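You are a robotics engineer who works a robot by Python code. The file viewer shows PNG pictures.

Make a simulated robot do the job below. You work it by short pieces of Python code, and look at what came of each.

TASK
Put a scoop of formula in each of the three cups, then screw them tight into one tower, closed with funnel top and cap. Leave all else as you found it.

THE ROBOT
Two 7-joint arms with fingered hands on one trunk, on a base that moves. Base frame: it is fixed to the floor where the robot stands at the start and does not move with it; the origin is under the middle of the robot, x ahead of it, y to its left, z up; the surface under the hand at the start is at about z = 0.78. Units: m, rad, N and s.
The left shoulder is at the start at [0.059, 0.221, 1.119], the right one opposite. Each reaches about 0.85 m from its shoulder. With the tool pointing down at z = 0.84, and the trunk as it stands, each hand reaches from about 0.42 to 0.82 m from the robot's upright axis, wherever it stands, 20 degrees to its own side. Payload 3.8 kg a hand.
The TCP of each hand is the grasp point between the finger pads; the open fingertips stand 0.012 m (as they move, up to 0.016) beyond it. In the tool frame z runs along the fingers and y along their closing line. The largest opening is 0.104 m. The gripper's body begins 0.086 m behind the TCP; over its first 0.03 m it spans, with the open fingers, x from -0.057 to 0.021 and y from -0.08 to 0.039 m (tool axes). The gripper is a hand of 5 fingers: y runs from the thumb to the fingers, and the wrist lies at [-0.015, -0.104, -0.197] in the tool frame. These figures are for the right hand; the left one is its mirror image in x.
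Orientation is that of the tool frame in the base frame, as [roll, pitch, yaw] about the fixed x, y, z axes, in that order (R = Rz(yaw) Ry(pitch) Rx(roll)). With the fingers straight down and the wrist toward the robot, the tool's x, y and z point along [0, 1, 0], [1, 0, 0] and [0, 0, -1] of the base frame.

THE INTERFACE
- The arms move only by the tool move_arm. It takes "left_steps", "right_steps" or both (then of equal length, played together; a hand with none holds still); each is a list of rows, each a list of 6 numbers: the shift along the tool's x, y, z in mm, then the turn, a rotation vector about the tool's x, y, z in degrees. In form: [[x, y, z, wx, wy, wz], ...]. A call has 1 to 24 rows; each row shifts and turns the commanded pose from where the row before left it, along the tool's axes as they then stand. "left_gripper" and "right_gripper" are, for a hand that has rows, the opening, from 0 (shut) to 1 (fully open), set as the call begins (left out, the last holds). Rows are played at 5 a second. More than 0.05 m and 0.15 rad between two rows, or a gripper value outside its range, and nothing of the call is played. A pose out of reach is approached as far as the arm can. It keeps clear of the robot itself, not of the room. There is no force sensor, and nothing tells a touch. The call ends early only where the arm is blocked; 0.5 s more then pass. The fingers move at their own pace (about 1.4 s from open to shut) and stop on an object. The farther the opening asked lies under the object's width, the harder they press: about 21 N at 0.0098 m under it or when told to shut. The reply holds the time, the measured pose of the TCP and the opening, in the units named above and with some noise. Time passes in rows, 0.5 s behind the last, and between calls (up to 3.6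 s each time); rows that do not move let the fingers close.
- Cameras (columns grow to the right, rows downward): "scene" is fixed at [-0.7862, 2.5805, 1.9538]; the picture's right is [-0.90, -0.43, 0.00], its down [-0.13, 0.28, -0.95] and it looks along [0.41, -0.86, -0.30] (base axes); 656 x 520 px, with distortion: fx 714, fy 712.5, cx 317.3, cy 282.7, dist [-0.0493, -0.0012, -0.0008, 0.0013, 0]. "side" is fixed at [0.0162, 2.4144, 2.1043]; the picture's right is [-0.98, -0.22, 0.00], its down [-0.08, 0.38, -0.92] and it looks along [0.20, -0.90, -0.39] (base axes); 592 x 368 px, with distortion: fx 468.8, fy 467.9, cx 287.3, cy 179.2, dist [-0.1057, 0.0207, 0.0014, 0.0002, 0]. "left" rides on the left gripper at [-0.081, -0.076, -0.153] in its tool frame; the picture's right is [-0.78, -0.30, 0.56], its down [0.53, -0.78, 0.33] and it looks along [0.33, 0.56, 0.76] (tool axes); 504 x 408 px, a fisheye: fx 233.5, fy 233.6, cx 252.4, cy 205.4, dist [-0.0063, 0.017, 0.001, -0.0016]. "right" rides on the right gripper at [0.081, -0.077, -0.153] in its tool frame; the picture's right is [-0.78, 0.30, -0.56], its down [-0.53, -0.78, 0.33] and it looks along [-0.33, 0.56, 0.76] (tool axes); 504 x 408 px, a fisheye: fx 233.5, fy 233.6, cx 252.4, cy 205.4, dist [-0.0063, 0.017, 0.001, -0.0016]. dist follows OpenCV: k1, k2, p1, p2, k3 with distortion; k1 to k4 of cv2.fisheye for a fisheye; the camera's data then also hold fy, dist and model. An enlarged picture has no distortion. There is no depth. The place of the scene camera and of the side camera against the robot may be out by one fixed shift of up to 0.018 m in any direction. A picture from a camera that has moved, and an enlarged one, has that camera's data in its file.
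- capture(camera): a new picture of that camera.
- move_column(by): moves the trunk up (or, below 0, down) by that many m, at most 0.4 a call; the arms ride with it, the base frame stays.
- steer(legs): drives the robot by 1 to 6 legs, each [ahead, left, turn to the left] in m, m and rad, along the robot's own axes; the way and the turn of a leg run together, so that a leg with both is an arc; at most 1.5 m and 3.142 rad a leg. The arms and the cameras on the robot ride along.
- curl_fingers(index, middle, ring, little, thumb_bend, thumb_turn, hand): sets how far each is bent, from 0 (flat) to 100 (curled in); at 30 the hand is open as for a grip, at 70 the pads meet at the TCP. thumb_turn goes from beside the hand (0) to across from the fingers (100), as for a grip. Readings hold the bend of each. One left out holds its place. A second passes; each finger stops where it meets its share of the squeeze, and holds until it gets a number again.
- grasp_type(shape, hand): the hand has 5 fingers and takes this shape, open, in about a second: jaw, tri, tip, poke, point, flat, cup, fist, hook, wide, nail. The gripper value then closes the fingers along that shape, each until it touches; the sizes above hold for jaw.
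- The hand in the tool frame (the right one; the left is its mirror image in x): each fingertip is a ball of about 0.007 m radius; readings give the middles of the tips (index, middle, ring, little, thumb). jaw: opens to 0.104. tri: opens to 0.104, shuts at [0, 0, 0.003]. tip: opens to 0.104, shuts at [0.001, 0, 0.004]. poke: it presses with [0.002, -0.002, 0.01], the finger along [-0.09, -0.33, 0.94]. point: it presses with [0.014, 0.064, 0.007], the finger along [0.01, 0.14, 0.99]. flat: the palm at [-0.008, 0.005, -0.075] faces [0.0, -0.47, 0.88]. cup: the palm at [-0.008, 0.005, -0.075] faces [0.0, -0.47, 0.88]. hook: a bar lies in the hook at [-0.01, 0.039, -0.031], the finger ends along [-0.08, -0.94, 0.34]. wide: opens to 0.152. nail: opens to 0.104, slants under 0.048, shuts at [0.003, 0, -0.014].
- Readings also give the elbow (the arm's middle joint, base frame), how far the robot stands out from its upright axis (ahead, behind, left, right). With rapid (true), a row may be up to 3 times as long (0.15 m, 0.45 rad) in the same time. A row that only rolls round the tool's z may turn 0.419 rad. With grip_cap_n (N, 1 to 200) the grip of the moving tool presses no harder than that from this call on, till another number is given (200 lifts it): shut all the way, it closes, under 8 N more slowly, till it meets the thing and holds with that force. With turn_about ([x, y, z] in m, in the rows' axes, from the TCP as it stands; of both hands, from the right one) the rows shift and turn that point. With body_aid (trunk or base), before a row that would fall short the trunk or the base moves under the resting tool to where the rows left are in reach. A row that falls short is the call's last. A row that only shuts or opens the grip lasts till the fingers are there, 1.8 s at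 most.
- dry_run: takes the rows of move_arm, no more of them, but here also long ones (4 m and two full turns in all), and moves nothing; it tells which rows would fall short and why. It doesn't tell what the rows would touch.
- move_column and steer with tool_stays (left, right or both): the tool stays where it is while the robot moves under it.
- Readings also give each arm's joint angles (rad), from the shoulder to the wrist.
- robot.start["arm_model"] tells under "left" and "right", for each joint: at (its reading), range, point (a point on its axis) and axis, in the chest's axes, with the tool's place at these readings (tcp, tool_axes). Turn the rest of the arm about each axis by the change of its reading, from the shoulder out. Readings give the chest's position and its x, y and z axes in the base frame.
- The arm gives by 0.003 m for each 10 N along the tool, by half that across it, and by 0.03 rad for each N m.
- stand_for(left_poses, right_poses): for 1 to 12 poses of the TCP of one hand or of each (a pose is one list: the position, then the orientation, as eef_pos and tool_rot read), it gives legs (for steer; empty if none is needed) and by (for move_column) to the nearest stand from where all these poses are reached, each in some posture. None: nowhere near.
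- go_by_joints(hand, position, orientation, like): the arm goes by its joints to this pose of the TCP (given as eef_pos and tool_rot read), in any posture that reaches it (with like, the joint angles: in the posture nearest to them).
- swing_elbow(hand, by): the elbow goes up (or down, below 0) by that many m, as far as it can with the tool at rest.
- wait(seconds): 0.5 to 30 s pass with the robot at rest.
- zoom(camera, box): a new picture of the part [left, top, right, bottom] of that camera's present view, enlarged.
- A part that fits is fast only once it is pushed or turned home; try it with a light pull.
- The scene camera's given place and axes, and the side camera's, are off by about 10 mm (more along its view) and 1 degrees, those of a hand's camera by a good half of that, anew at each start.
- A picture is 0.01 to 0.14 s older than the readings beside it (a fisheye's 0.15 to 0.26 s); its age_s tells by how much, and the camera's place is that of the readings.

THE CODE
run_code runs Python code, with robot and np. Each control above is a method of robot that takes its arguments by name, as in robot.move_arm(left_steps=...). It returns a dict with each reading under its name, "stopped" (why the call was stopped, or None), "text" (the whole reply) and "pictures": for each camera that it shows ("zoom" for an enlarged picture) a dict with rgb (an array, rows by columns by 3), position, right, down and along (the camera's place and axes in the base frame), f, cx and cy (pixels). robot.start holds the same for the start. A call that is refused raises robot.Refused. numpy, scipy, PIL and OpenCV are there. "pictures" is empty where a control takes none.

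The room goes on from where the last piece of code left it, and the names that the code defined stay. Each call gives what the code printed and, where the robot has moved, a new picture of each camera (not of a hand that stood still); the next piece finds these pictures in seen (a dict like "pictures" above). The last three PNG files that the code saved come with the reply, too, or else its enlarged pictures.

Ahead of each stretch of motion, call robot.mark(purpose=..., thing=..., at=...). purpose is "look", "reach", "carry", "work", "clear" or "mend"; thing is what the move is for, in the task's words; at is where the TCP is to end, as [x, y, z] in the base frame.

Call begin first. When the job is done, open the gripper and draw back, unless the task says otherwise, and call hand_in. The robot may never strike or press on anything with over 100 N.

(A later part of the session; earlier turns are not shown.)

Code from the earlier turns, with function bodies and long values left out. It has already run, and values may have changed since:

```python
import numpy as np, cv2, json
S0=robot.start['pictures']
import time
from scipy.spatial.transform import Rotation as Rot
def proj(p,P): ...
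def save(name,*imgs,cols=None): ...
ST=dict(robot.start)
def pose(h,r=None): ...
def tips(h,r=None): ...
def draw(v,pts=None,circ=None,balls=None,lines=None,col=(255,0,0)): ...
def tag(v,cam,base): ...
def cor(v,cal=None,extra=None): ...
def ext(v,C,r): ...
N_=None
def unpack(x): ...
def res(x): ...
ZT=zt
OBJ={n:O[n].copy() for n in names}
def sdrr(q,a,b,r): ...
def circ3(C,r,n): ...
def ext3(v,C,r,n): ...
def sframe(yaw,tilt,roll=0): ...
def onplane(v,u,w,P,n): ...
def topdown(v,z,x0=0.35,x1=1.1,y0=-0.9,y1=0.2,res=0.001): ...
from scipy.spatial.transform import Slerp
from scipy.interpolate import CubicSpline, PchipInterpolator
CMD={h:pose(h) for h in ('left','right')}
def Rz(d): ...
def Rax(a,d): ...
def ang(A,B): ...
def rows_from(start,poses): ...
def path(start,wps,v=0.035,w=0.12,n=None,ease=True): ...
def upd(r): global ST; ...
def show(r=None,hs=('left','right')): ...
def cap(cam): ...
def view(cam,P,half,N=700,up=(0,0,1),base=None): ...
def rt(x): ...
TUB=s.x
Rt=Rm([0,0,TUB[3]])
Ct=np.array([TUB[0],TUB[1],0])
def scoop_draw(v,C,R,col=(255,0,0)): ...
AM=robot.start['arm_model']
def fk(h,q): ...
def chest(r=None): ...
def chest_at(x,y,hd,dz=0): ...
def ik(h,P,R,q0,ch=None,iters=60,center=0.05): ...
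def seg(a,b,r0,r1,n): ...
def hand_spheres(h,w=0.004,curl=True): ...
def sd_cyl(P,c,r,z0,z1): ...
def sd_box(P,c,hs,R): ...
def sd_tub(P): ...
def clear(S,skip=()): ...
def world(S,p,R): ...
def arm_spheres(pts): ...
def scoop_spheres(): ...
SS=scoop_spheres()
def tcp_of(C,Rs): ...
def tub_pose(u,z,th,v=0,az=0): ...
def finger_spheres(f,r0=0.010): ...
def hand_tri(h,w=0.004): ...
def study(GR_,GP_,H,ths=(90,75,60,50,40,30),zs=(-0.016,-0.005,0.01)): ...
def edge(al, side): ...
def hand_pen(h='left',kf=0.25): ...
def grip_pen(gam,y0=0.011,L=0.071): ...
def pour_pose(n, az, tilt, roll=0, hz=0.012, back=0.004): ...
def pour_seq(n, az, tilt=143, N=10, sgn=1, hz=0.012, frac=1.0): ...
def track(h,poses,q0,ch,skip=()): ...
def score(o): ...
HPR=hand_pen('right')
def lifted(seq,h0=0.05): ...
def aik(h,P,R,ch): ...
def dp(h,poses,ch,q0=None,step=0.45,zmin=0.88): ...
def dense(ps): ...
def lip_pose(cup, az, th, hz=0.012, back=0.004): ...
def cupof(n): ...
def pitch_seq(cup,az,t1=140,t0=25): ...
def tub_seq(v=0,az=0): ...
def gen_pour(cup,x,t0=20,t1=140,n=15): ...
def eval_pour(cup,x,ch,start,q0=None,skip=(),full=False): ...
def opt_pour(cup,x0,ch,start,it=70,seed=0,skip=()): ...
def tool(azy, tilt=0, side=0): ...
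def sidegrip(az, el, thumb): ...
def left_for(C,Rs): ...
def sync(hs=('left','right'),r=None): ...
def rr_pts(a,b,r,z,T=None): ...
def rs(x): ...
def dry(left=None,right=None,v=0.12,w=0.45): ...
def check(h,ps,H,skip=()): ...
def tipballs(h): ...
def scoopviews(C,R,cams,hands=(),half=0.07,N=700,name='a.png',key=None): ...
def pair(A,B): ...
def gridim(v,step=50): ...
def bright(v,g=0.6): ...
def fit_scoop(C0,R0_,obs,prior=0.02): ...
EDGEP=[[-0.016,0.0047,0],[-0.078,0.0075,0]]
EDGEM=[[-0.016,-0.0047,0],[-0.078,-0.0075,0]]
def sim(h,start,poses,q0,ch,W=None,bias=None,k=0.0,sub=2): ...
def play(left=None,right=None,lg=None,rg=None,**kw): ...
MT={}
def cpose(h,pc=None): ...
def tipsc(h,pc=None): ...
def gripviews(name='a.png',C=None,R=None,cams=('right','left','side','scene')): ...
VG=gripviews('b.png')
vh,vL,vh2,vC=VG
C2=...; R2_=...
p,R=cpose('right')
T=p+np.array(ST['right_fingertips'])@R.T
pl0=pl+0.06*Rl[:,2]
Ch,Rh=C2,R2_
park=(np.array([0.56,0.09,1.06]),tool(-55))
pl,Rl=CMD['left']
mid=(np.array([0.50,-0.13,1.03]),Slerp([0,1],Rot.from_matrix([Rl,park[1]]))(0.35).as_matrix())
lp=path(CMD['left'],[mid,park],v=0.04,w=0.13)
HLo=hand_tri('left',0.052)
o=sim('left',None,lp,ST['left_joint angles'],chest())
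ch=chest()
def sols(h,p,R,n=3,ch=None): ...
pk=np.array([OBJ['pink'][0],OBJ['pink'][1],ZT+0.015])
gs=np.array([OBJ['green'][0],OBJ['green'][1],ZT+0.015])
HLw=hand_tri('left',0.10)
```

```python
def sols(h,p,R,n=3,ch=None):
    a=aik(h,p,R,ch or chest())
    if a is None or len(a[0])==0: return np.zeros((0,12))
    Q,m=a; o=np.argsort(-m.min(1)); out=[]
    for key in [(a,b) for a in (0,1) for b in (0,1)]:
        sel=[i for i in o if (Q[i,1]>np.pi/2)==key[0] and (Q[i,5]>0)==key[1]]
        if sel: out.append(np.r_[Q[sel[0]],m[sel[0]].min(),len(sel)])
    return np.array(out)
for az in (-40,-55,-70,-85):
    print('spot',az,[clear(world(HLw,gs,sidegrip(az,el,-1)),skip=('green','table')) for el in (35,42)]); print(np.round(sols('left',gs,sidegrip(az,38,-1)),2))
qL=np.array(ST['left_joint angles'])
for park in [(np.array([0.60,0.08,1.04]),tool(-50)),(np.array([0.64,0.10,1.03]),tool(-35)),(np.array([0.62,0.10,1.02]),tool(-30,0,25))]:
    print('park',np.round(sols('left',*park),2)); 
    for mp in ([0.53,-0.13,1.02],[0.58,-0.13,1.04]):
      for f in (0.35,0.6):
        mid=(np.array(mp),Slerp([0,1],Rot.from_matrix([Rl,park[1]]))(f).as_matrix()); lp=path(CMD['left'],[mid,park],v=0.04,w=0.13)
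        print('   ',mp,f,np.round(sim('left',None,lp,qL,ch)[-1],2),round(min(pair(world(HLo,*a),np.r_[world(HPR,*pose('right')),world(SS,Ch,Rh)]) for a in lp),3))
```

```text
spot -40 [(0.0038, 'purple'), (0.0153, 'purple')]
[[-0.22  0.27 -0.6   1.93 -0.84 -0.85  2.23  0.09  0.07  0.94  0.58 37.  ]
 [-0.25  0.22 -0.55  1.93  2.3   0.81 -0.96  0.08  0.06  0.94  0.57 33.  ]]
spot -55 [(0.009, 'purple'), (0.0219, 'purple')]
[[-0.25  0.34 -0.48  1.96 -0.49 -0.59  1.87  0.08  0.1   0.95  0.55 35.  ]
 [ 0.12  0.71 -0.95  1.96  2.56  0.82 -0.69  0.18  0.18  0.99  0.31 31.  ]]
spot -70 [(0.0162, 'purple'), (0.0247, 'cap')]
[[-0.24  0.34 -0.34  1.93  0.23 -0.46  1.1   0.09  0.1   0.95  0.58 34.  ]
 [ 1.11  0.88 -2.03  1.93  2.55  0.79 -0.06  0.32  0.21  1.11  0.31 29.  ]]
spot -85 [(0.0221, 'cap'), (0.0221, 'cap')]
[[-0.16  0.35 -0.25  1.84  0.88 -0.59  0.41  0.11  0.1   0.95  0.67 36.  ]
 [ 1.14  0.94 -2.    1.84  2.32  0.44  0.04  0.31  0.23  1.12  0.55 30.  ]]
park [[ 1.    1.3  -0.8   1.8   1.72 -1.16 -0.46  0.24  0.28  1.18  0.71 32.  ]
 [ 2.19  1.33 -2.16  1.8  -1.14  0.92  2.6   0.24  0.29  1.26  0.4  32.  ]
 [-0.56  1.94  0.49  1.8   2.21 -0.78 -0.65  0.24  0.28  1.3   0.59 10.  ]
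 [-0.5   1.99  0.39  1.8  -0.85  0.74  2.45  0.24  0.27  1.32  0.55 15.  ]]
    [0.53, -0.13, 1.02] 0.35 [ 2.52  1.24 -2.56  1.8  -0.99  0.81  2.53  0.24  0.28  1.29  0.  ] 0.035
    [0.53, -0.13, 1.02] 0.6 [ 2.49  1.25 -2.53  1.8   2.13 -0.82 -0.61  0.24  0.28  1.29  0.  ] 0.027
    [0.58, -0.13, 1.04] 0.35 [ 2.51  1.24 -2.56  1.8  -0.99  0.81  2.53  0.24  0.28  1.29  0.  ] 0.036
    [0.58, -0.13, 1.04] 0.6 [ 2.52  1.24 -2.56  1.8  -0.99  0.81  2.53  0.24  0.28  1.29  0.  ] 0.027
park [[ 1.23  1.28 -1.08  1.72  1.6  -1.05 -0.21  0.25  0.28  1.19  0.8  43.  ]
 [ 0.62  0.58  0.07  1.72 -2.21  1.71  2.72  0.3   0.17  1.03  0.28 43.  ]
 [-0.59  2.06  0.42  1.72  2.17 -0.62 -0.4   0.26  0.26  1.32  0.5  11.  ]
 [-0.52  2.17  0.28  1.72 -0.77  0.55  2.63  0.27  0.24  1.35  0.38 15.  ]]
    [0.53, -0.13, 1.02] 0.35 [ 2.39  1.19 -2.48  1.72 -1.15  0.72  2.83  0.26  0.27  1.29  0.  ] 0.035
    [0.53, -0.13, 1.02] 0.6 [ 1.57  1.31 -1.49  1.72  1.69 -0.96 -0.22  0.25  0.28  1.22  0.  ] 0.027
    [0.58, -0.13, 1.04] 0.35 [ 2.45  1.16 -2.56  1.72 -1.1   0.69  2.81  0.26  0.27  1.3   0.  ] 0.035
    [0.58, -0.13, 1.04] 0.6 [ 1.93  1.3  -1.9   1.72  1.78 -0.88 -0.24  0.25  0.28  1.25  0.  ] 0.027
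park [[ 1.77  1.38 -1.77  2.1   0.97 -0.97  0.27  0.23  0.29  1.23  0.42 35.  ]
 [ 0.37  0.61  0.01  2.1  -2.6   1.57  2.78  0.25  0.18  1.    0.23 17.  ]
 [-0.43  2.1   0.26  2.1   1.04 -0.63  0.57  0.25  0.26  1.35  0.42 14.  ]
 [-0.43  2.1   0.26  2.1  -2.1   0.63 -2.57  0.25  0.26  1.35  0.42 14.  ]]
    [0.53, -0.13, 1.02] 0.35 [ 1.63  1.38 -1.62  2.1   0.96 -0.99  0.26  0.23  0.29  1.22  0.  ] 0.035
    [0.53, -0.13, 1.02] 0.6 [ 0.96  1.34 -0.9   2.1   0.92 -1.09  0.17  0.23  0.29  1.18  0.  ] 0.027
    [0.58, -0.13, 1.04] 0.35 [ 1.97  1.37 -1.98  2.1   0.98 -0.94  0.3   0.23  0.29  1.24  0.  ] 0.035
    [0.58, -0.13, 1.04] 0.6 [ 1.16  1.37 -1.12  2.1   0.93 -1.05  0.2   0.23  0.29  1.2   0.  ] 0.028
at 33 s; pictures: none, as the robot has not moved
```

```python
def camat(h,p,R):
    b=dict(S0[h]); M=R@MT[h][1]; b.update(position=p+R@MT[h][0],right=M[:,0],down=M[:,1],along=M[:,2]); b['R0']=M.T; return cor(b)
park=(np.array([0.64,0.10,1.03]),tool(-38,0,22))
print(proj(camat('left',*park),[cupof('green'),cupof('yellow'),cupof('pink'),[0.697,-0.434,0.96]]))
mid=(np.array([0.52,-0.13,1.02]),Slerp([0,1],Rot.from_matrix([Rl,park[1]]))(0.45).as_matrix()); lp=path(CMD['left'],[mid,park],v=0.04,w=0.13)
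o=sim('left',None,lp,qL,ch); print(len(lp),np.round(o[::3],2),check('left',lp,HLo),min(pair(world(HLo,*a),np.r_[world(HPR,*pose('right')),world(SS,Ch,Rh)]) for a in lp))
robot.mark(purpose='reach',thing='pink cup',at=[float(a) for a in park[0]])
r=play(left=lp); show(); print(r['right_fingertips'])
VG=gripviews('a.png')
```

```text
[[467.1736  68.5648]
 [356.4663  99.2723]
 [306.3618 166.7145]
 [332.6167 -73.8237]]
17 [[ 1.87  0.79 -2.34  2.03  0.71  0.36 -0.67  0.37  0.2   1.25  0.  ]
 [ 1.78  1.08 -2.14  2.27  0.9   0.03 -0.7   0.31  0.25  1.23  0.  ]
 [ 1.39  1.33 -1.65  2.44  0.77 -0.31 -0.39  0.24  0.28  1.2   0.  ]
 [ 1.39  1.46 -1.55  2.49  0.78 -0.52 -0.1   0.21  0.3   1.21  0.  ]
 [ 1.46  1.48 -1.49  2.34  0.99 -0.71 -0.04  0.21  0.3   1.22  0.  ]
 [ 1.51  1.38 -1.46  2.03  1.17 -0.9  -0.04  0.23  0.29  1.22  0.  ]] ((0.0864, 'bottle'), 12, 17) 0.03205237028817098
t 37.1 stopped None chest [0.0968, -0.2099, 1.2346]
left [0.6406 0.1022 1.0319] err mm [0.6 2.2 1.9] deg [ 0.3 -0.2 -0. ] w 0.0519 bend [49.0, 50.0, 95.0, 96.0, 51.0, 100.0] q [1.497, 1.358, -1.459, 1.967, 1.169, -0.908, -0.035] elbow [0.2392, 0.2898, 1.2228]
right [ 0.5742 -0.3032  1.0017] err mm [ 0.2  0.5 -0.8] deg [ 0.8 -0.3  0.1] w 0.0 bend [60.0, 73.0, 97.0, 97.0, 73.0, 98.0] q [-1.18, 2.559, 1.171, 1.845, 1.475, -1.389, 2.058] elbow [0.3777, -0.5735, 1.3068]
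[[0.007, 0.0168, 0.0058], [-0.0106, -0.0003, -0.0016], [-0.0241, -0.0132, -0.0579], [-0.0354, -0.0122, -0.0622], [0.0106, 0.0065, -0.0012]]
Traceback (most recent call last):
  File "code56", line 4, in gripviews
    vs_=[view(c,C-0.035*R[:,0],0.06,N=700) for c in cams]
         ~~~~^^^^^^^^^^^^^^^^^^^^^^^^^^^^^
  File "code11", line 59, in view
    return tag(look(cam,Pn,half,N,up,base=b),cam,b)
               ~~~~^^^^^^^^^^^^^^^^^^^^^^^^^
  File "code4", line 57, in look
    z=Z(cam,box); return virt(z,P,half,N,up)
  File "code2", line 4, in Z
    return robot.zoom(camera=cam,box=box)['pictures']['zoom']
           ~~~~~~~~~~^^^^^^^^^^^^^^^^^^^^
Refused: -30 is not a number from 0 to 408
at 37 s; pictures: scene, left, side, 279_zoom.png
```

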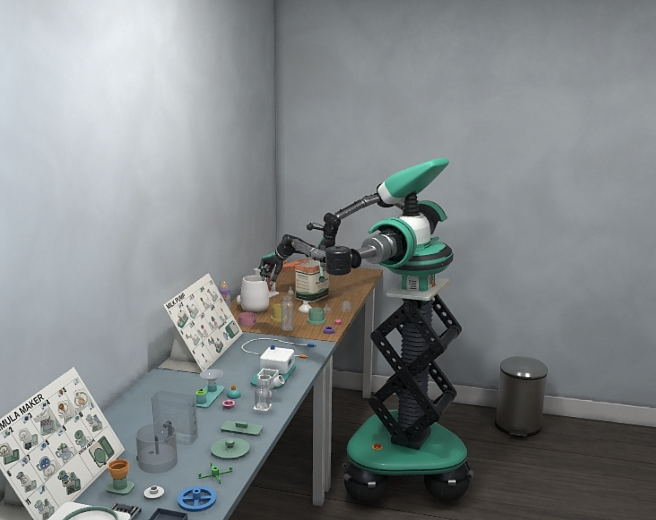

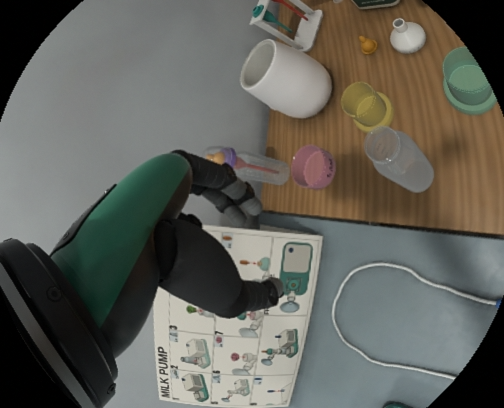

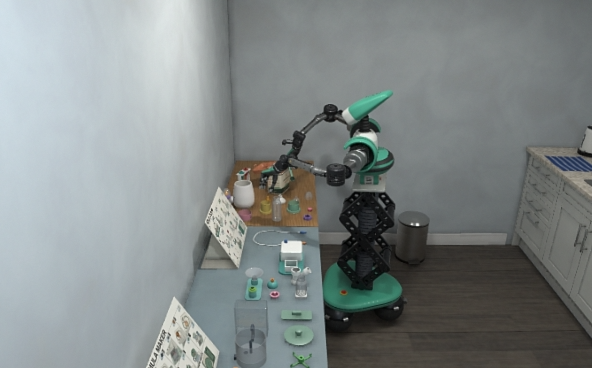

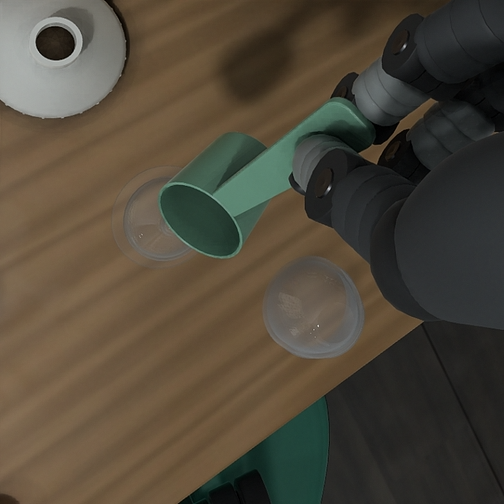

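```python
ims=[]
for k in range(6):
    r=robot.wait(seconds=0.5); upd(r); print(r['t'],r['right_bend'],r['right_fingertips'][0],r['right_fingertips'][4])
    if k%2: ims.append(bright(view('right',Ch-0.035*Rh[:,0],0.06,N=600)))
save('a.png',*ims)
```

```text
37.6 [60.0, 73.0, 97.0, 97.0, 73.0, 98.0] [0.007, 0.0168, 0.0058] [0.0106, 0.0065, -0.0012]
38.1 [60.0, 73.0, 97.0, 97.0, 73.0, 98.0] [0.007, 0.0168, 0.0058] [0.0106, 0.0065, -0.0012]
38.6 [60.0, 73.0, 97.0, 97.0, 73.0, 98.0] [0.007, 0.0168, 0.0058] [0.0106, 0.0065, -0.0012]
39.2 [60.0, 73.0, 97.0, 97.0, 73.0, 98.0] [0.007, 0.0168, 0.0058] [0.0106, 0.0065, -0.0012]
39.7 [60.0, 73.0, 97.0, 97.0, 73.0, 98.0] [0.007, 0.0168, 0.0058] [0.0106, 0.0065, -0.0012]
40.2 [60.0, 73.0, 97.0, 97.0, 73.0, 98.0] [0.007, 0.0168, 0.0058] [0.0106, 0.0065, -0.0012]
at 40 s; pictures: scene, side, a.png
```

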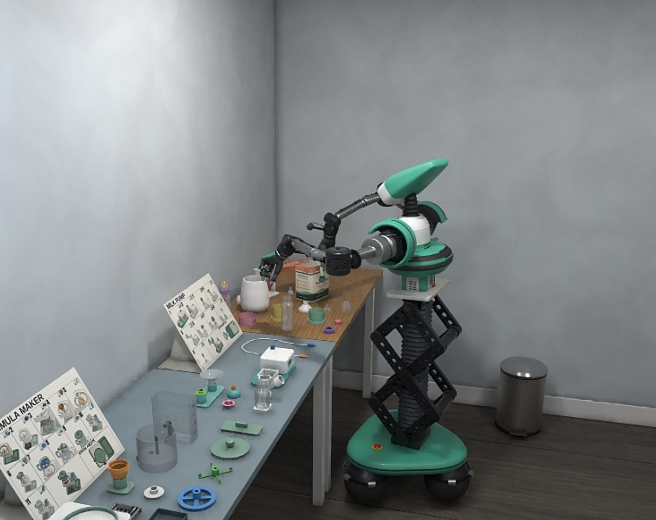

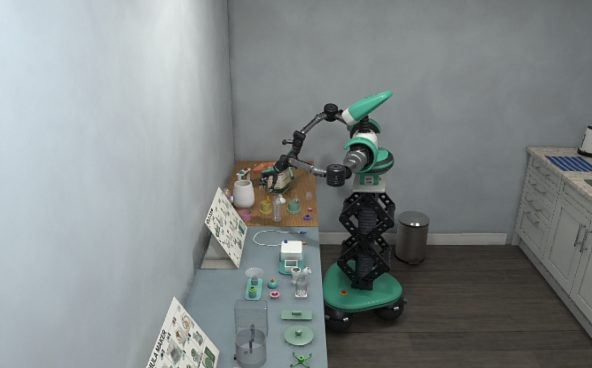

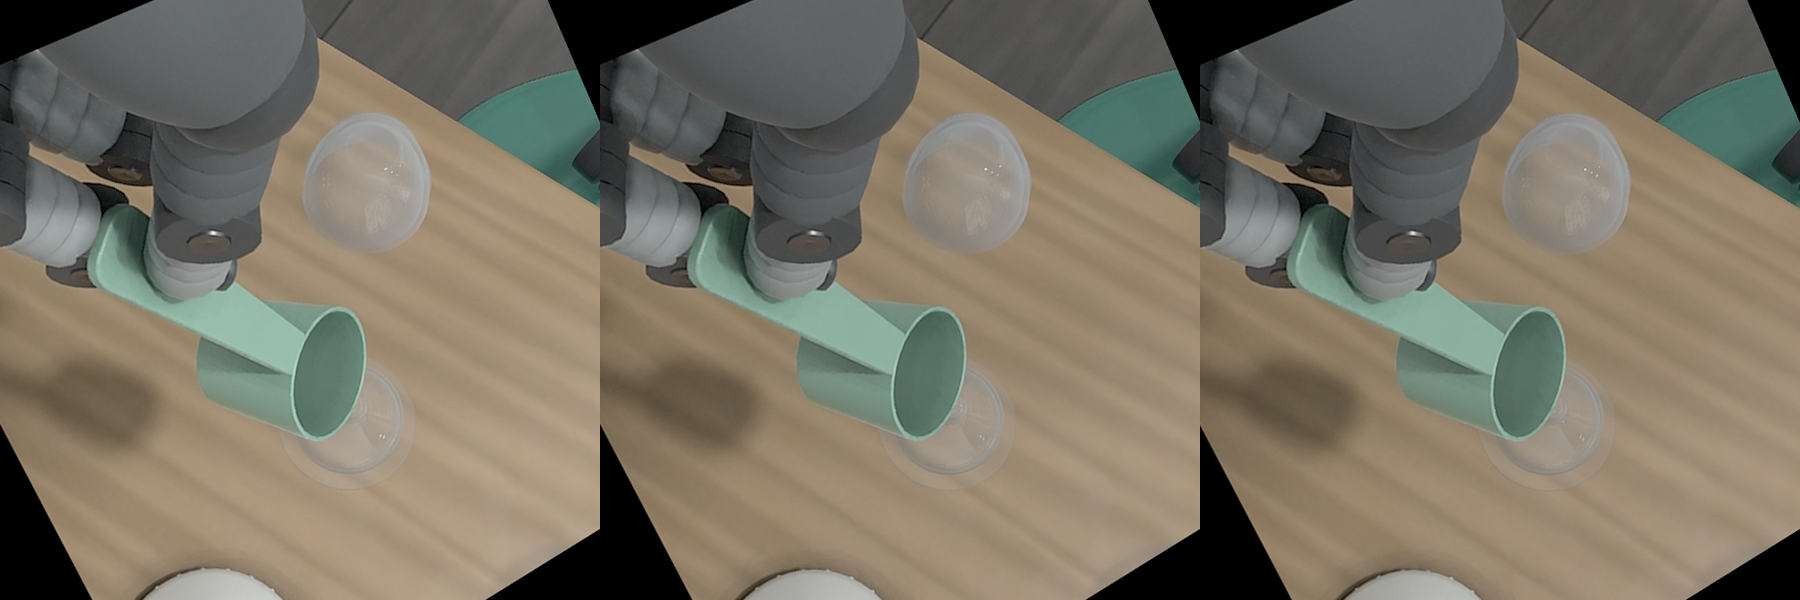

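```python
Rc=cap('right'); vh=view('right',Ch-0.03*Rh[:,0]+0.01*cpose('right',Rc)[1][:,0],0.05,N=900,base=Rc); vC=view('scene',Ch-0.03*Rh[:,0],0.06,N=700); vS=view('side',Ch-0.03*Rh[:,0],0.06,N=700)
save('a.png',bright(vh)); save('b.png',bright(vC),bright(vS))
```

```text
at 40 s; pictures: a.png, b.png
```

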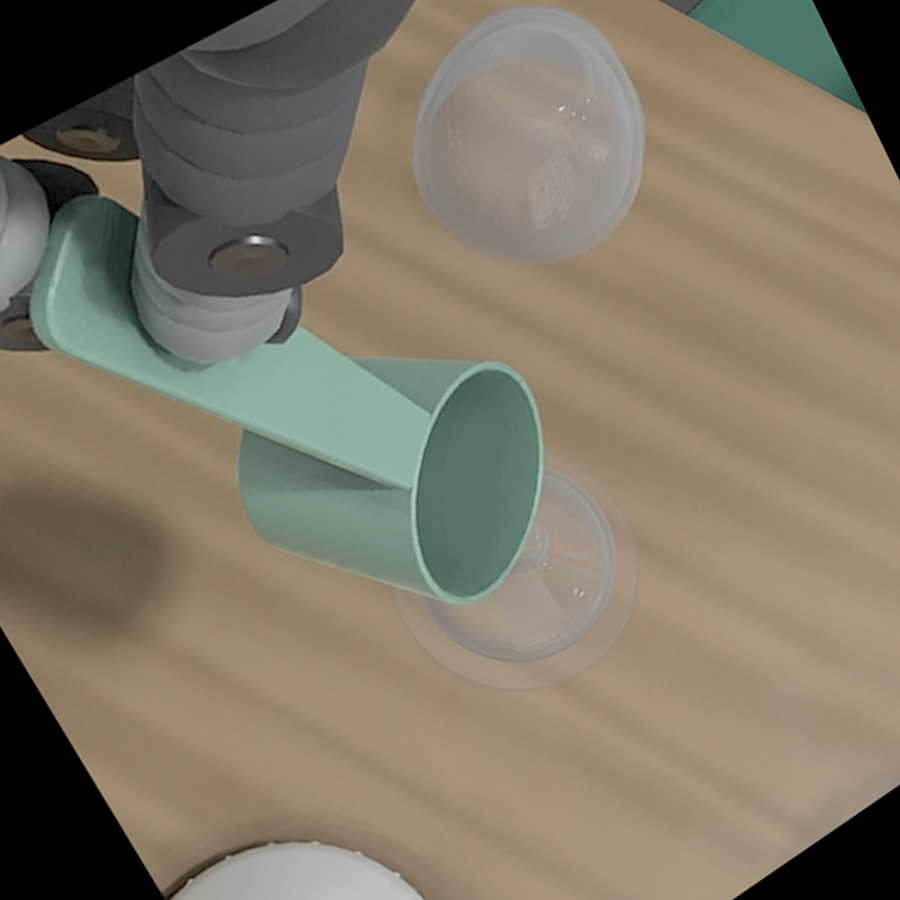

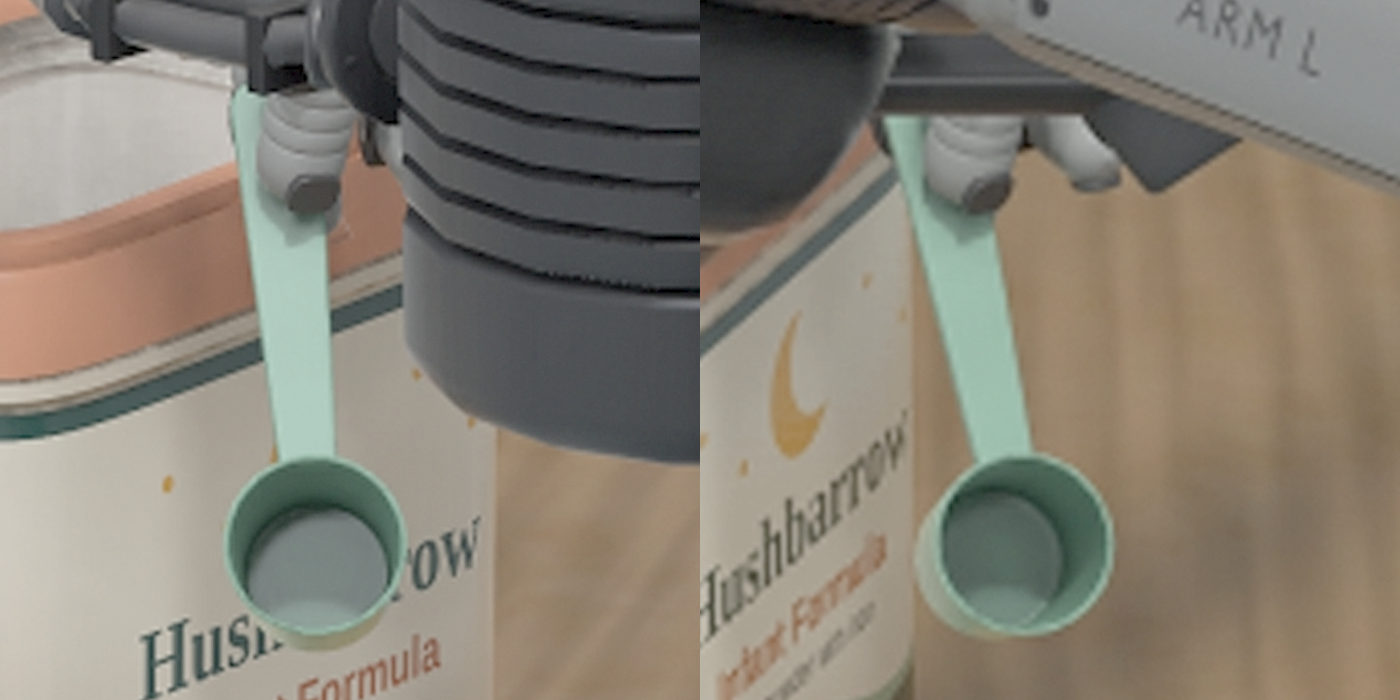

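```python
C2,R2_=fit_scoop(Ch,Rh@Rax([1,0,0],45),[(vh,'rim',[410,544,361,606],0.0005),(vh,'bot',[237,N_,N_,N_],0.0005),(vh,'line',(EDGEM,[(70,353),(410,487)]),0.0005),(vh,'line',(EDGEP,[(305,330),(432,413)]),0.0005),(vh,'end',[52,262],0.001),
 (vC,'rim',[222,408,454,638],0.001),(vC,'bot',[N_,N_,N_,652],0.001),(vC,'line',(EDGEM,[(235,115),(277,455)]),0.001),(vC,'line',(EDGEP,[(327,240),(335,452)]),0.001),
 (vS,'rim',[238,415,451,634],0.001),(vS,'bot',[215,N_,N_,640],0.001),(vS,'line',(EDGEM,[(190,120),(276,455)]),0.001),(vS,'line',(EDGEP,[(297,240),(332,450)]),0.001)])
Ch,Rh=C2,R2_
p,R=cpose('right',Rc); GR=R.T@Rh; GP=R.T@(Ch-p); print(GR,GP,(p+np.array(ST['right_fingertips'])@R.T-Ch)@Rh,p,pose('right')[0])
def hand_now():
    S=hand_tri('right',0.0)
    S[0:14]=finger_spheres([(0.011,0.033,-0.080),(0.010,0.032,-0.035),(0.008,0.026,-0.010),(0.007,0.0168,0.0058)])
    S[14:28]=finger_spheres([(-0.010,0.036,-0.081),(-0.010,0.034,-0.031),(-0.011,0.016,-0.008),(-0.0106,-0.0003,-0.0016)])
    S[56:70]=finger_spheres([(0.004,-0.025,-0.094),(0.006,-0.027,-0.049),(0.008,-0.009,-0.019),(0.0106,0.0065,-0.0012)],0.015)
    return S
HPR=hand_now(); HPs=HPR[::2]
vv=view('right',p+R@[0,0.0,-0.02],0.07,N=800,base=Rc,up=-R[:,2]); save('a.png',draw(cor(bright(vv)),balls=[(s[:3],s[3]) for s in world(HPR,p,R)[:70]],col=(255,255,0)))
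ZP=0.897
def study2(ths=(90,80,70,60,50,45,40,35,30,25),zs=(-0.017,-0.008,0.0,0.01,0.025),vs=(-0.025,0,0.025),az=0):
    for v in vs:
        print('v',v)
        for th in ths:
            row=[]
            for z in zs:
                ok=[]
                for u in np.arange(-0.06,0.07,0.003):
                    C,Rs=tub_pose(u,ZP+z,th,v,az); S=np.r_[world(HPR,*tcp_of(C,Rs)),world(SS,C,Rs)]
                    if (sd_tub(S[:,:3])-S[:,3]).min()>0.004: ok.append(u)
                row.append((round(min(ok)*1000),round(max(ok)*1000)) if ok else None)
            print('  ',th,row)
study2(vs=(-0.02,0,0.02))
```

```text
res [ 0.8 -0.1  1.5  0.2 -0.5 -0.5 -1.  -1.4 -1.5  0.3  0.   1.4  0.5 -0.  -1.3 -0.1  0.8  1.4  0.7  0.8  0.9  0.7  0.2 -0.5  0.8 -0.2  1.2  1.5  0.9  1.1]
[[ 0.0165 -0.9624  0.2711]
 [-0.1889 -0.2693 -0.9444]
 [ 0.9819 -0.0356 -0.1863]] [0.0127 0.0001 0.0654] [[-0.0617  0.0031 -0.0062]
 [-0.0661  0.0249  0.0065]
 [-0.1191  0.0434  0.0255]
 [-0.1237  0.0542  0.0223]
 [-0.0666  0.0027  0.0058]] [ 0.5728 -0.3073  1.0042] [ 0.5738 -0.3054  1.0053]
v -0.02
   90 [None, None, None, None, (-33, 60)]
   80 [None, None, None, None, (-33, 60)]
   70 [None, None, None, None, (-33, 60)]
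   60 [None, None, None, None, (-27, 57)]
   50 [None, None, None, None, (-6, 54)]
   45 [None, None, None, None, None]
   40 [None, None, None, None, None]
   35 [None, None, None, None, None]
   30 [None, None, None, None, None]
   25 [None, None, None, None, None]
v 0
   90 [(-33, 27), (-33, 36), (-33, 45), (-33, 57), (-33, 60)]
   80 [(-24, 45), (-30, 54), (-33, 60), (-33, 60), (-33, 60)]
   70 [(-3, 60), (-12, 60), (-18, 60), (-27, 60), (-33, 60)]
   60 [None, (12, 57), (3, 57), (-9, 57), (-27, 57)]
   50 [None, None, (27, 54), (21, 54), (-6, 54)]
   45 [None, None, None, (33, 54), (6, 54)]
   40 [None, None, None, None, (33, 51)]
   35 [None, None, None, None, (45, 51)]
   30 [None, None, None, None, None]
   25 [None, None, None, None, None]
v 0.02
   90 [(-33, 27), (-33, 36), (-33, 45), (-33, 57), (-33, 60)]
   80 [(-24, 45), (-30, 54), (-33, 60), (-33, 60), (-33, 60)]
   70 [(-3, 60), (-12, 60), (-18, 60), (-27, 60), (-33, 60)]
   60 [(15, 57), (12, 57), (3, 57), (-9, 57), (-27, 57)]
   50 [None, (33, 54), (27, 54), (21, 54), (-6, 54)]
   45 [None, None, (39, 54), (33, 54), (6, 54)]
   40 [None, None, None, (45, 51), (33, 51)]
   35 [None, None, None, None, (45, 51)]
   30 [None, None, None, None, None]
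   25 [None, None, None, None, None]
at 40 s; pictures: a.png
```

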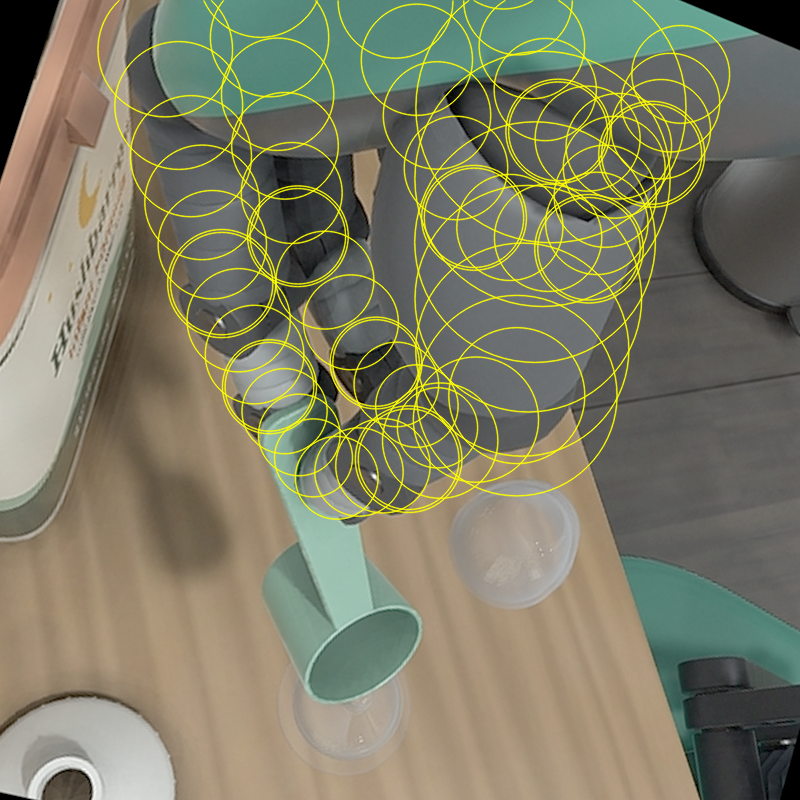

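```python
from scipy.optimize import minimize
def hand_now():
    S=hand_tri('right',0.0)
    S[0:14]=finger_spheres([(0.011,0.033,-0.080),(0.010,0.030,-0.035),(0.008,0.0235,-0.010),(0.007,0.0168,0.0058)])
    S[14:28]=finger_spheres([(-0.010,0.036,-0.081),(-0.010,0.033,-0.031),(-0.011,0.016,-0.008),(-0.0106,-0.0003,-0.0016)])
    S[28:42]=finger_spheres([(-0.029,0.031,-0.081),(-0.028,0.010,-0.038),(-0.026,-0.014,-0.041),(-0.0241,-0.0132,-0.0579)])
    S[42:56]=finger_spheres([(-0.046,0.022,-0.083),(-0.042,0.004,-0.048),(-0.038,-0.014,-0.048),(-0.0354,-0.0122,-0.0622)])
    S[56:70]=finger_spheres([(0.004,-0.025,-0.094),(0.006,-0.025,-0.049),(0.008,-0.009,-0.019),(0.0106,0.0065,-0.0012)],0.015)
    return S
HPR=hand_now(); HPs=HPR[::2]
def tp(u,v,z,th,az=0,rho=0):
    C,Rs=tub_pose(u,z,th,v,az); return C,Rs@Rz(rho)
def tubclear(C,Rs):
    A=world(HPR,*tcp_of(C,Rs)); B=world(SS,C,Rs); return (sd_tub(A[:,:3])-A[:,3]),(sd_tub(B[:,:3])-B[:,3])
for z in (0.882,0.89,0.90,0.91,0.92,0.935,0.95,0.965):
    res_=[]
    for x0 in ([0.05,0.02,60,0,0],[0.05,0.025,60,-20,0],[0.05,-0.02,60,20,0],[0.05,0.0,60,0,25],[0.05,0.0,60,0,-25]):
        sc_=np.array([0.01,0.01,10,10,10])
        def con(y):
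            x=y*sc_; a,b=tubclear(*tp(x[0],x[1],z,*x[2:])); return np.r_[np.sort(a)[:6]-0.004,np.sort(b)[:6]-0.002]*100
        s=minimize(lambda y:y[2]+0.004*(y[3]**2+y[4]**2),np.array(x0)/sc_,constraints=[dict(type='ineq',fun=con)],bounds=[(-5,7),(-4,4),(0,9),(-5,5),(-4,4)],method='SLSQP')
        if con(s.x).min()>-0.02: res_.append(np.round(s.x*sc_*[1000,1000,1,1,1]).astype(int).tolist())
    print(z,sorted(res_,key=lambda a:a[2])[:3])
```

```text
0.882 [[56, 28, 42, -12, 6]]
0.89 [[56, -28, 39, 16, 13], [56, 28, 40, -15, 8], [56, 28, 40, -15, 8]]
0.9 [[55, -28, 35, 19, 11], [54, 29, 36, -36, 17]]
0.91 [[54, 28, 32, -21, 5], [54, 28, 32, -23, 7]]
0.92 [[54, -28, 28, 26, 6]]
0.935 [[53, -28, 23, 27, 8]]
0.95 [[53, -28, 17, 25, 10], [53, -28, 17, 25, 10]]
0.965 [[49, -14, 14, -20, -1]]
at 40 s; pictures: none, as the robot has not moved
```

```python
def plot_tub(poses,name='a.png',hand=None):
    W=600; k=2000; ims=[]
    for C,Rs in poses:
        S=np.r_[world(HPR if hand is None else hand,*tcp_of(C,Rs)),world(SS,C,Rs)]; q=(S[:,:3]-Ct)@Rt; d=sd_tub(S[:,:3])-S[:,3]
        A=np.full((W,W,3),255,np.uint8); B=A.copy()
        fa=lambda u,z:(int(W/2-u*k),int(W-(z-0.85)*k)); fb=lambda u,v:(int(W/2-u*k),int(W/2-v*k))
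        for s_ in (1,-1): cv2.rectangle(A,fa(s_*TUB[5],0.85),fa(s_*(TUB[5]+0.011),TUB[2]),(230,130,90),-1)
        cv2.line(A,fa(-TUB[5],ZP),fa(TUB[5],ZP),(200,190,100),2)
        rr=(rr_pts(TUB[4],TUB[5],TUB[6],0)-Ct)@Rt; cv2.polylines(B,[np.array([fb(a[1],a[0]) for a in rr])],False,(230,130,90),2)
        for a,r_,dd in zip(q,S[:,3],d):
            col=(255,0,0) if dd<0.004 else (0,0,0) if a[2]-r_<TUB[2] else (170,170,170)
            cv2.circle(A,fa(a[1],a[2]),max(1,int(r_*k)),col,1); cv2.circle(B,fb(a[1],a[0]),max(1,int(r_*k)),col,1)
        cv2.putText(A,f'{d.min()*1000:.1f}',(10,30),0,1,(0,0,0)); ims.append(np.r_[A,B])
    save(name,*ims)
plot_tub([tp(0.056,0.028,0.882,42,-12,6),tp(0.056,-0.028,0.89,39,16,13),tp(0.054,0.02,0.88,50)])
```

```text
at 40 s; pictures: a.png
```

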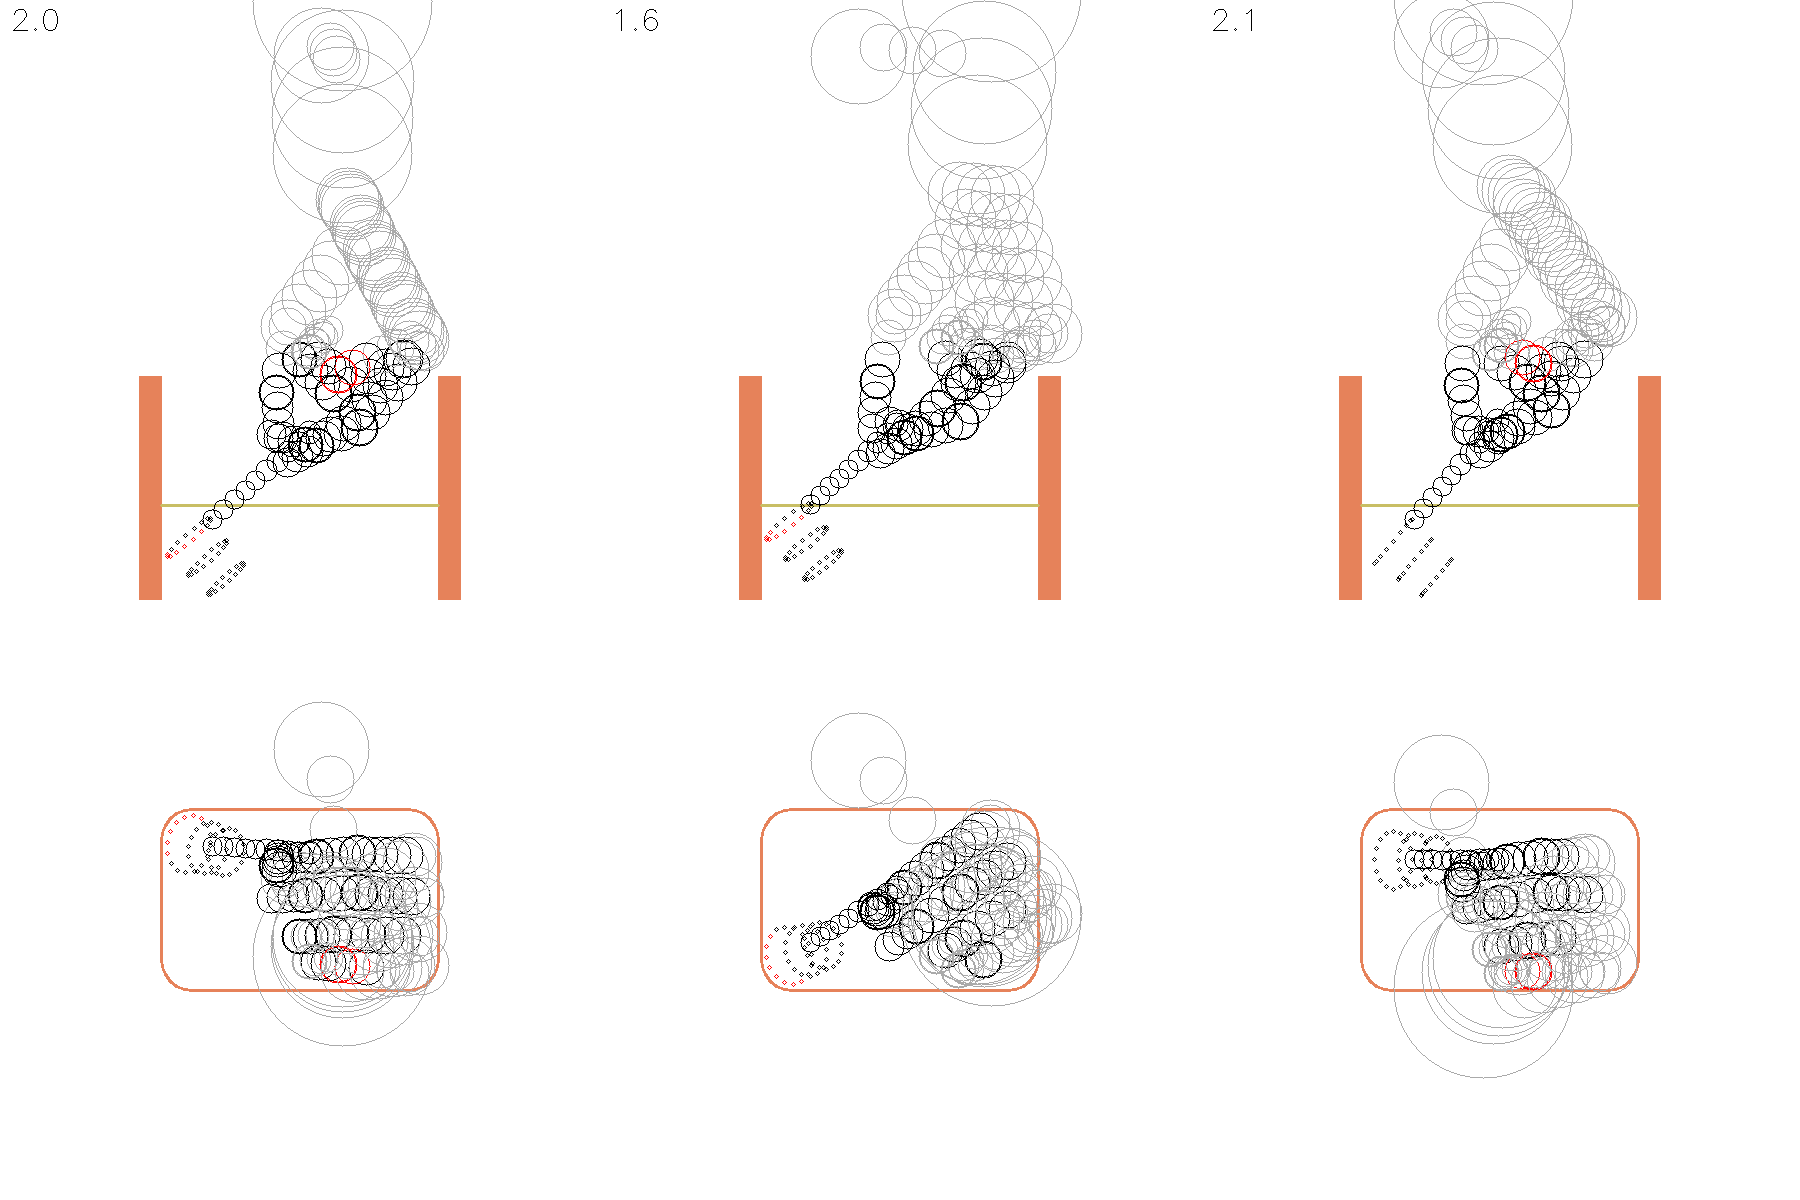

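```python
ch=chest_at(0,0,0); ch=(np.array([0.098,-0.21,1.2266]),chest()[1])
def stroke(key,n_per=None):
    K=np.array(key,float); d=np.maximum(np.linalg.norm(np.diff(K[:,:3],axis=0),axis=1)/K[1:,6],np.abs(np.diff(K[:,3:6],axis=0)).max(1)/6.5); s=np.r_[0,np.cumsum(d)]
    N=int(np.ceil(s[-1])); X=PchipInterpolator(s,K[:,:6])(np.linspace(0,s[-1],N+1)); return [tp(*x) for x in X],X
K1=[(-0.015,0.02,1.0,68,-8,0,0.02),(-0.024,0.022,0.925,80,-10,0,0.018),(-0.008,0.023,0.890,76,-10,0,0.010),(0.02,0.024,0.888,66,-10,2,0.008),(0.044,0.024,0.891,53,-11,5,0.008),
    (0.052,0.024,0.903,43,-12,6,0.008),(0.051,0.023,0.927,34,-12,6,0.010),(0.048,0.02,0.957,24,-12,4,0.014),(0.042,0.015,1.005,18,-12,0,0.02)]
SK,X=stroke(K1)
for (C,Rs),x in zip(SK,X):
    a,b=tubclear(C,Rs); print(np.round(x[:3]*1000),np.round(x[3:]),round(a.min()*1000,1),round(b.min()*1000,1),'low',round(world(SS,C,Rs)[:,2].min(),3))
TS=[tcp_of(*a) for a in SK]
b,j,qs=dp('right',TS,ch); print(b,j); print(np.round(qs[::4],2)); print(np.round(sols('right',*TS[0],ch=ch),2))
```

```text
[ -15.   20. 1000.] [68. -8.  0.] 89.0 27.3 low 0.978
[-19.  21. 979.] [72. -9.  0.] 70.9 14.9 low 0.959
[-22.  21. 960.] [76. -9.  0.] 54.9 9.0 low 0.941
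[-23.  22. 943.] [ 79. -10.   0.] 41.7 8.6 low 0.926
[-24.  22. 929.] [ 80. -10.   0.] 31.8 8.2 low 0.912
[-23.  22. 917.] [ 80. -10.   0.] 24.8 7.9 low 0.9
[-20.  22. 905.] [ 79. -10.   0.] 20.6 7.6 low 0.888
[-15.  23. 896.] [ 78. -10.   0.] 18.8 7.4 low 0.878
[ -9.  23. 890.] [ 76. -10.   0.] 18.9 7.2 low 0.872
[ -3.  23. 889.] [ 75. -10.   0.] 18.8 6.9 low 0.87
[  4.  24. 889.] [ 72. -10.   1.] 18.3 6.5 low 0.868
[ 13.  24. 888.] [ 69. -10.   1.] 17.4 6.2 low 0.867
[ 21.  24. 888.] [ 66. -10.   2.] 16.7 6.1 low 0.865
[ 29.  24. 888.] [ 62. -10.   3.] 16.2 6.0 low 0.864
[ 38.  24. 889.] [ 57. -11.   4.] 15.3 6.0 low 0.864
[ 44.  24. 891.] [ 53. -11.   5.] 15.1 6.0 low 0.864
[ 50.  24. 896.] [ 47. -12.   6.] 15.7 6.0 low 0.868
[ 52.  24. 904.] [ 42. -12.   6.] 16.1 6.0 low 0.875
[ 52.  24. 913.] [ 39. -12.   6.] 14.1 5.9 low 0.883
[ 51.  23. 924.] [ 35. -12.   6.] 14.1 5.9 low 0.893
[ 50.  22. 936.] [ 31. -12.   6.] 14.3 6.1 low 0.905
[ 49.  21. 949.] [ 26. -12.   5.] 15.3 7.0 low 0.918
[ 47.  19. 965.] [ 22. -12.   3.] 21.8 8.4 low 0.934
[ 45.  17. 984.] [ 20. -12.   2.] 32.6 16.6 low 0.953
[  42.   15. 1005.] [ 18. -12.   0.] 48.7 24.0 low 0.974
0.3377226623773299 6
[[ 2.07  0.48 -2.15  1.26  1.65 -1.6   2.28  0.38 -0.55  1.32]
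 [ 1.89  0.3  -2.19  1.08  1.55 -1.67  2.33  0.41 -0.5   1.28]
 [ 1.84  0.3  -2.2   1.07  1.56 -1.58  2.37  0.42 -0.5   1.26]
 [ 1.87  0.36 -2.21  1.13  1.68 -1.42  2.35  0.41 -0.52  1.27]
 [ 1.81  0.58 -2.04  1.24  1.7  -1.26  2.3   0.39 -0.58  1.26]
 [ 1.86  0.81 -2.03  1.41  1.82 -1.05  2.21  0.35 -0.63  1.26]
 [ 1.99  1.03 -2.07  1.63  1.87 -0.91  2.28  0.29 -0.67  1.27]]
[[ 2.07  0.48 -2.15  1.26  1.65 -1.6   2.28  0.38 -0.55  1.32  0.4  19.  ]
 [ 2.07  0.48 -2.15  1.26 -1.5   1.6  -0.86  0.38 -0.55  1.32  0.4  19.  ]]
at 40 s; pictures: none, as the robot has not moved
```

```python
K1=[(-0.015,0.02,1.0,68,-8,0,0.02),(-0.024,0.022,0.925,80,-10,0,0.018),(-0.008,0.023,0.890,76,-10,0,0.010),(0.02,0.024,0.888,64,-10,2,0.008),(0.044,0.024,0.892,49,-11,5,0.008),
    (0.052,0.024,0.904,39,-12,6,0.008),(0.051,0.023,0.927,31,-12,6,0.010),(0.048,0.02,0.957,22,-12,4,0.014),(0.042,0.015,1.005,16,-12,0,0.02)]
SK,X=stroke(K1); print(min(tubclear(*a)[0].min() for a in SK),min(tubclear(*a)[1].min() for a in SK)); TS=[tcp_of(*a) for a in SK]
qA=np.array([2.07,0.48,-2.15,1.26,1.65,-1.6,2.28]); oT=sim('right',None,TS,qA,ch); print(np.round(oT[::4],2))
RG={h:np.array(AM[h]['range']) for h in AM}
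def margins(h,o):
    m=np.minimum(o[:,:7]-RG[h][:,0],RG[h][:,1]-o[:,:7]); m[:,3]=np.minimum(m[:,3],o[:,3]-0.35); return m
def gen_pour(cup,x,t0=16,t1=142,n=22):
    ths=np.linspace(t0,t1,n); kn=[t0,50,90,t1]; ps=PchipInterpolator(kn,x[:4])(ths); ro=PchipInterpolator(kn,[0,x[4],x[5],x[6]])(ths); out=[]
    for th,a,r_ in zip(ths,ps,ro):
        C,Rs=lip_pose(cup,a,th,hz=0.010+0.02*max(0,(45-th)/29)); out.append((C,Rs@Rz(r_)))
    return out
def carry_to(C0,R0_,C1,R1_,zc=None):
    zc=zc or max(C0[2],C1[2]+0.02); m=(0.45*C0+0.55*C1); m[2]=zc-0.01 if C0[2]>C1[2] else zc
    return path((C0,R0_),[(m,Slerp([0,1],Rot.from_matrix([R0_,R1_]))(0.5).as_matrix()),(C1,R1_)],v=0.022,w=0.09)
def ev(cup,x,start,q0,skip=(),full=False,t1=142):
    g=gen_pour(cup,x,t1=t1); sp=carry_to(*start,*g[0])[1::2]+g[1:]; ps=[tcp_of(*a) for a in sp]
    cl=min(clear(world(HPs,*a),skip) for a in ps[::2]+ps[-1:]); o=sim('right',None,ps,q0,ch); m=margins('right',o); rot=sum(ang(a[1],b_[1]) for a,b_ in zip(ps[:-1],ps[1:]))
    dq=np.abs(np.diff(o[:,:7],axis=0)).max(1); sc=min(m.min(),cl[0]*12,(o[:,9].min()-0.88)*4,0.4)-0.03*rot-0.01*dq.sum()-20*o[:,10].max()-0.2*max(0,dq.max()-0.35)
    return (sc,m.min(),m.min(0).argmin()+1,cl,rot,dq.max(),o) if full else sc
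def optp(cup,x0,start,q0,it=60,seed=0,skip=()):
    rng=np.random.default_rng(seed); x=np.array(x0,float); best=ev(cup,x,start,q0,skip)
    for k in range(it):
        y=x+rng.normal(size=7)*[16,12,10,6,8,8,6]*(1 if k<it/2 else 0.5)*(rng.random(7)<0.6); s_=ev(cup,y,start,q0,skip)
        if s_>best: x,best=y,s_
    return x,ev(cup,x,start,q0,skip,True)
t0=time.time(); XP={}
for n,x0 in (('green',[110,175,225,250,-32,-36,-3]),('yellow',[70,135,175,215,-42,-41,-14])):
    XP[n],o=optp(cupof(n),x0,SK[-1],oT[-1,:7],it=110); print(n,np.round(XP[n]),o[:6]); print(np.round(o[6][::4],2),np.round(o[6][-1],2))
print(time.time()-t0)
```

```text
0.0073990532599039795 0.00533913943805503
[[ 2.07  0.48 -2.15  1.26  1.65 -1.6   2.28  0.38 -0.55  1.32  0.  ]
 [ 1.92  0.29 -2.24  1.08  1.59 -1.64  2.33  0.41 -0.5   1.29  0.  ]
 [ 1.85  0.29 -2.23  1.07  1.59 -1.56  2.37  0.42 -0.5   1.27  0.  ]
 [ 1.85  0.41 -2.16  1.16  1.63 -1.42  2.36  0.4  -0.53  1.27  0.  ]
 [ 1.82  0.63 -2.05  1.28  1.72 -1.19  2.28  0.38 -0.59  1.26  0.  ]
 [ 1.81  0.86 -1.97  1.42  1.81 -1.03  2.19  0.34 -0.64  1.25  0.  ]
 [ 1.87  1.08 -1.92  1.64  1.82 -0.93  2.27  0.29 -0.68  1.25  0.  ]]
green [100. 176. 205. 242. -47. -38. -12.] (np.float64(0.2687843954501788), np.float64(0.41108444796202637), np.int64(3), (0.0363, 'teat2'), np.float64(3.4589979217252673), np.float64(0.15293079540247478))
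[[ 1.87  1.08 -1.93  1.7   1.81 -0.93  2.28  0.29 -0.68  1.25  0.  ]
 [ 1.85  1.01 -1.93  1.95  1.75 -0.87  2.3   0.3  -0.67  1.25  0.  ]
 [ 1.72  0.76 -2.02  1.91  1.55 -0.72  2.22  0.36 -0.62  1.23  0.  ]
 [ 1.66  0.76 -2.1   1.9   1.06 -0.36  1.99  0.36 -0.62  1.22  0.  ]
 [ 1.59  0.76 -2.09  1.84  0.78 -0.11  1.69  0.36 -0.62  1.2   0.  ]
 [ 1.31  0.85 -1.85  1.82  0.4   0.08  1.41  0.33 -0.64  1.15  0.  ]
 [ 1.04  0.86 -1.62  1.69  0.22  0.45  1.02  0.3  -0.64  1.1   0.  ]
 [ 0.81  0.75 -1.45  1.41  0.18  0.95  0.6   0.29 -0.61  1.06  0.  ]] [ 0.81  0.75 -1.45  1.41  0.18  0.95  0.6   0.29 -0.61  1.06  0.  ]
yellow [ 81. 156. 172. 201. -50. -39.  -2.] (np.float64(0.2748990365759101), np.float64(0.4511331713884368), np.int64(3), (0.0377, 'tub'), np.float64(3.0330350674676776), np.float64(0.21300135712298207))
[[ 1.87  1.03 -1.92  1.66  1.81 -0.92  2.32  0.3  -0.67  1.25  0.  ]
 [ 1.81  0.69 -1.92  1.61  1.74 -0.82  2.51  0.37 -0.6   1.26  0.  ]
 [ 1.68  0.37 -1.97  1.37  1.64 -0.74  2.43  0.41 -0.52  1.23  0.  ]
 [ 1.66  0.37 -2.11  1.42  0.98 -0.39  2.49  0.41 -0.52  1.22  0.  ]
 [ 1.52  0.43 -1.99  1.48  0.32 -0.44  2.51  0.4  -0.53  1.18  0.  ]
 [ 1.42  0.45 -1.93  1.55 -0.2  -0.57  2.46  0.4  -0.54  1.16  0.  ]
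 [ 1.36  0.45 -1.98  1.59 -0.67 -0.74  2.36  0.39 -0.54  1.14  0.  ]
 [ 1.23  0.36 -2.08  1.48 -1.09 -1.07  2.25  0.39 -0.52  1.1   0.  ]] [ 1.23  0.36 -2.08  1.48 -1.09 -1.07  2.25  0.39 -0.52  1.1   0.  ]
16.61908221244812
at 40 s; pictures: none, as the robot has not moved
```

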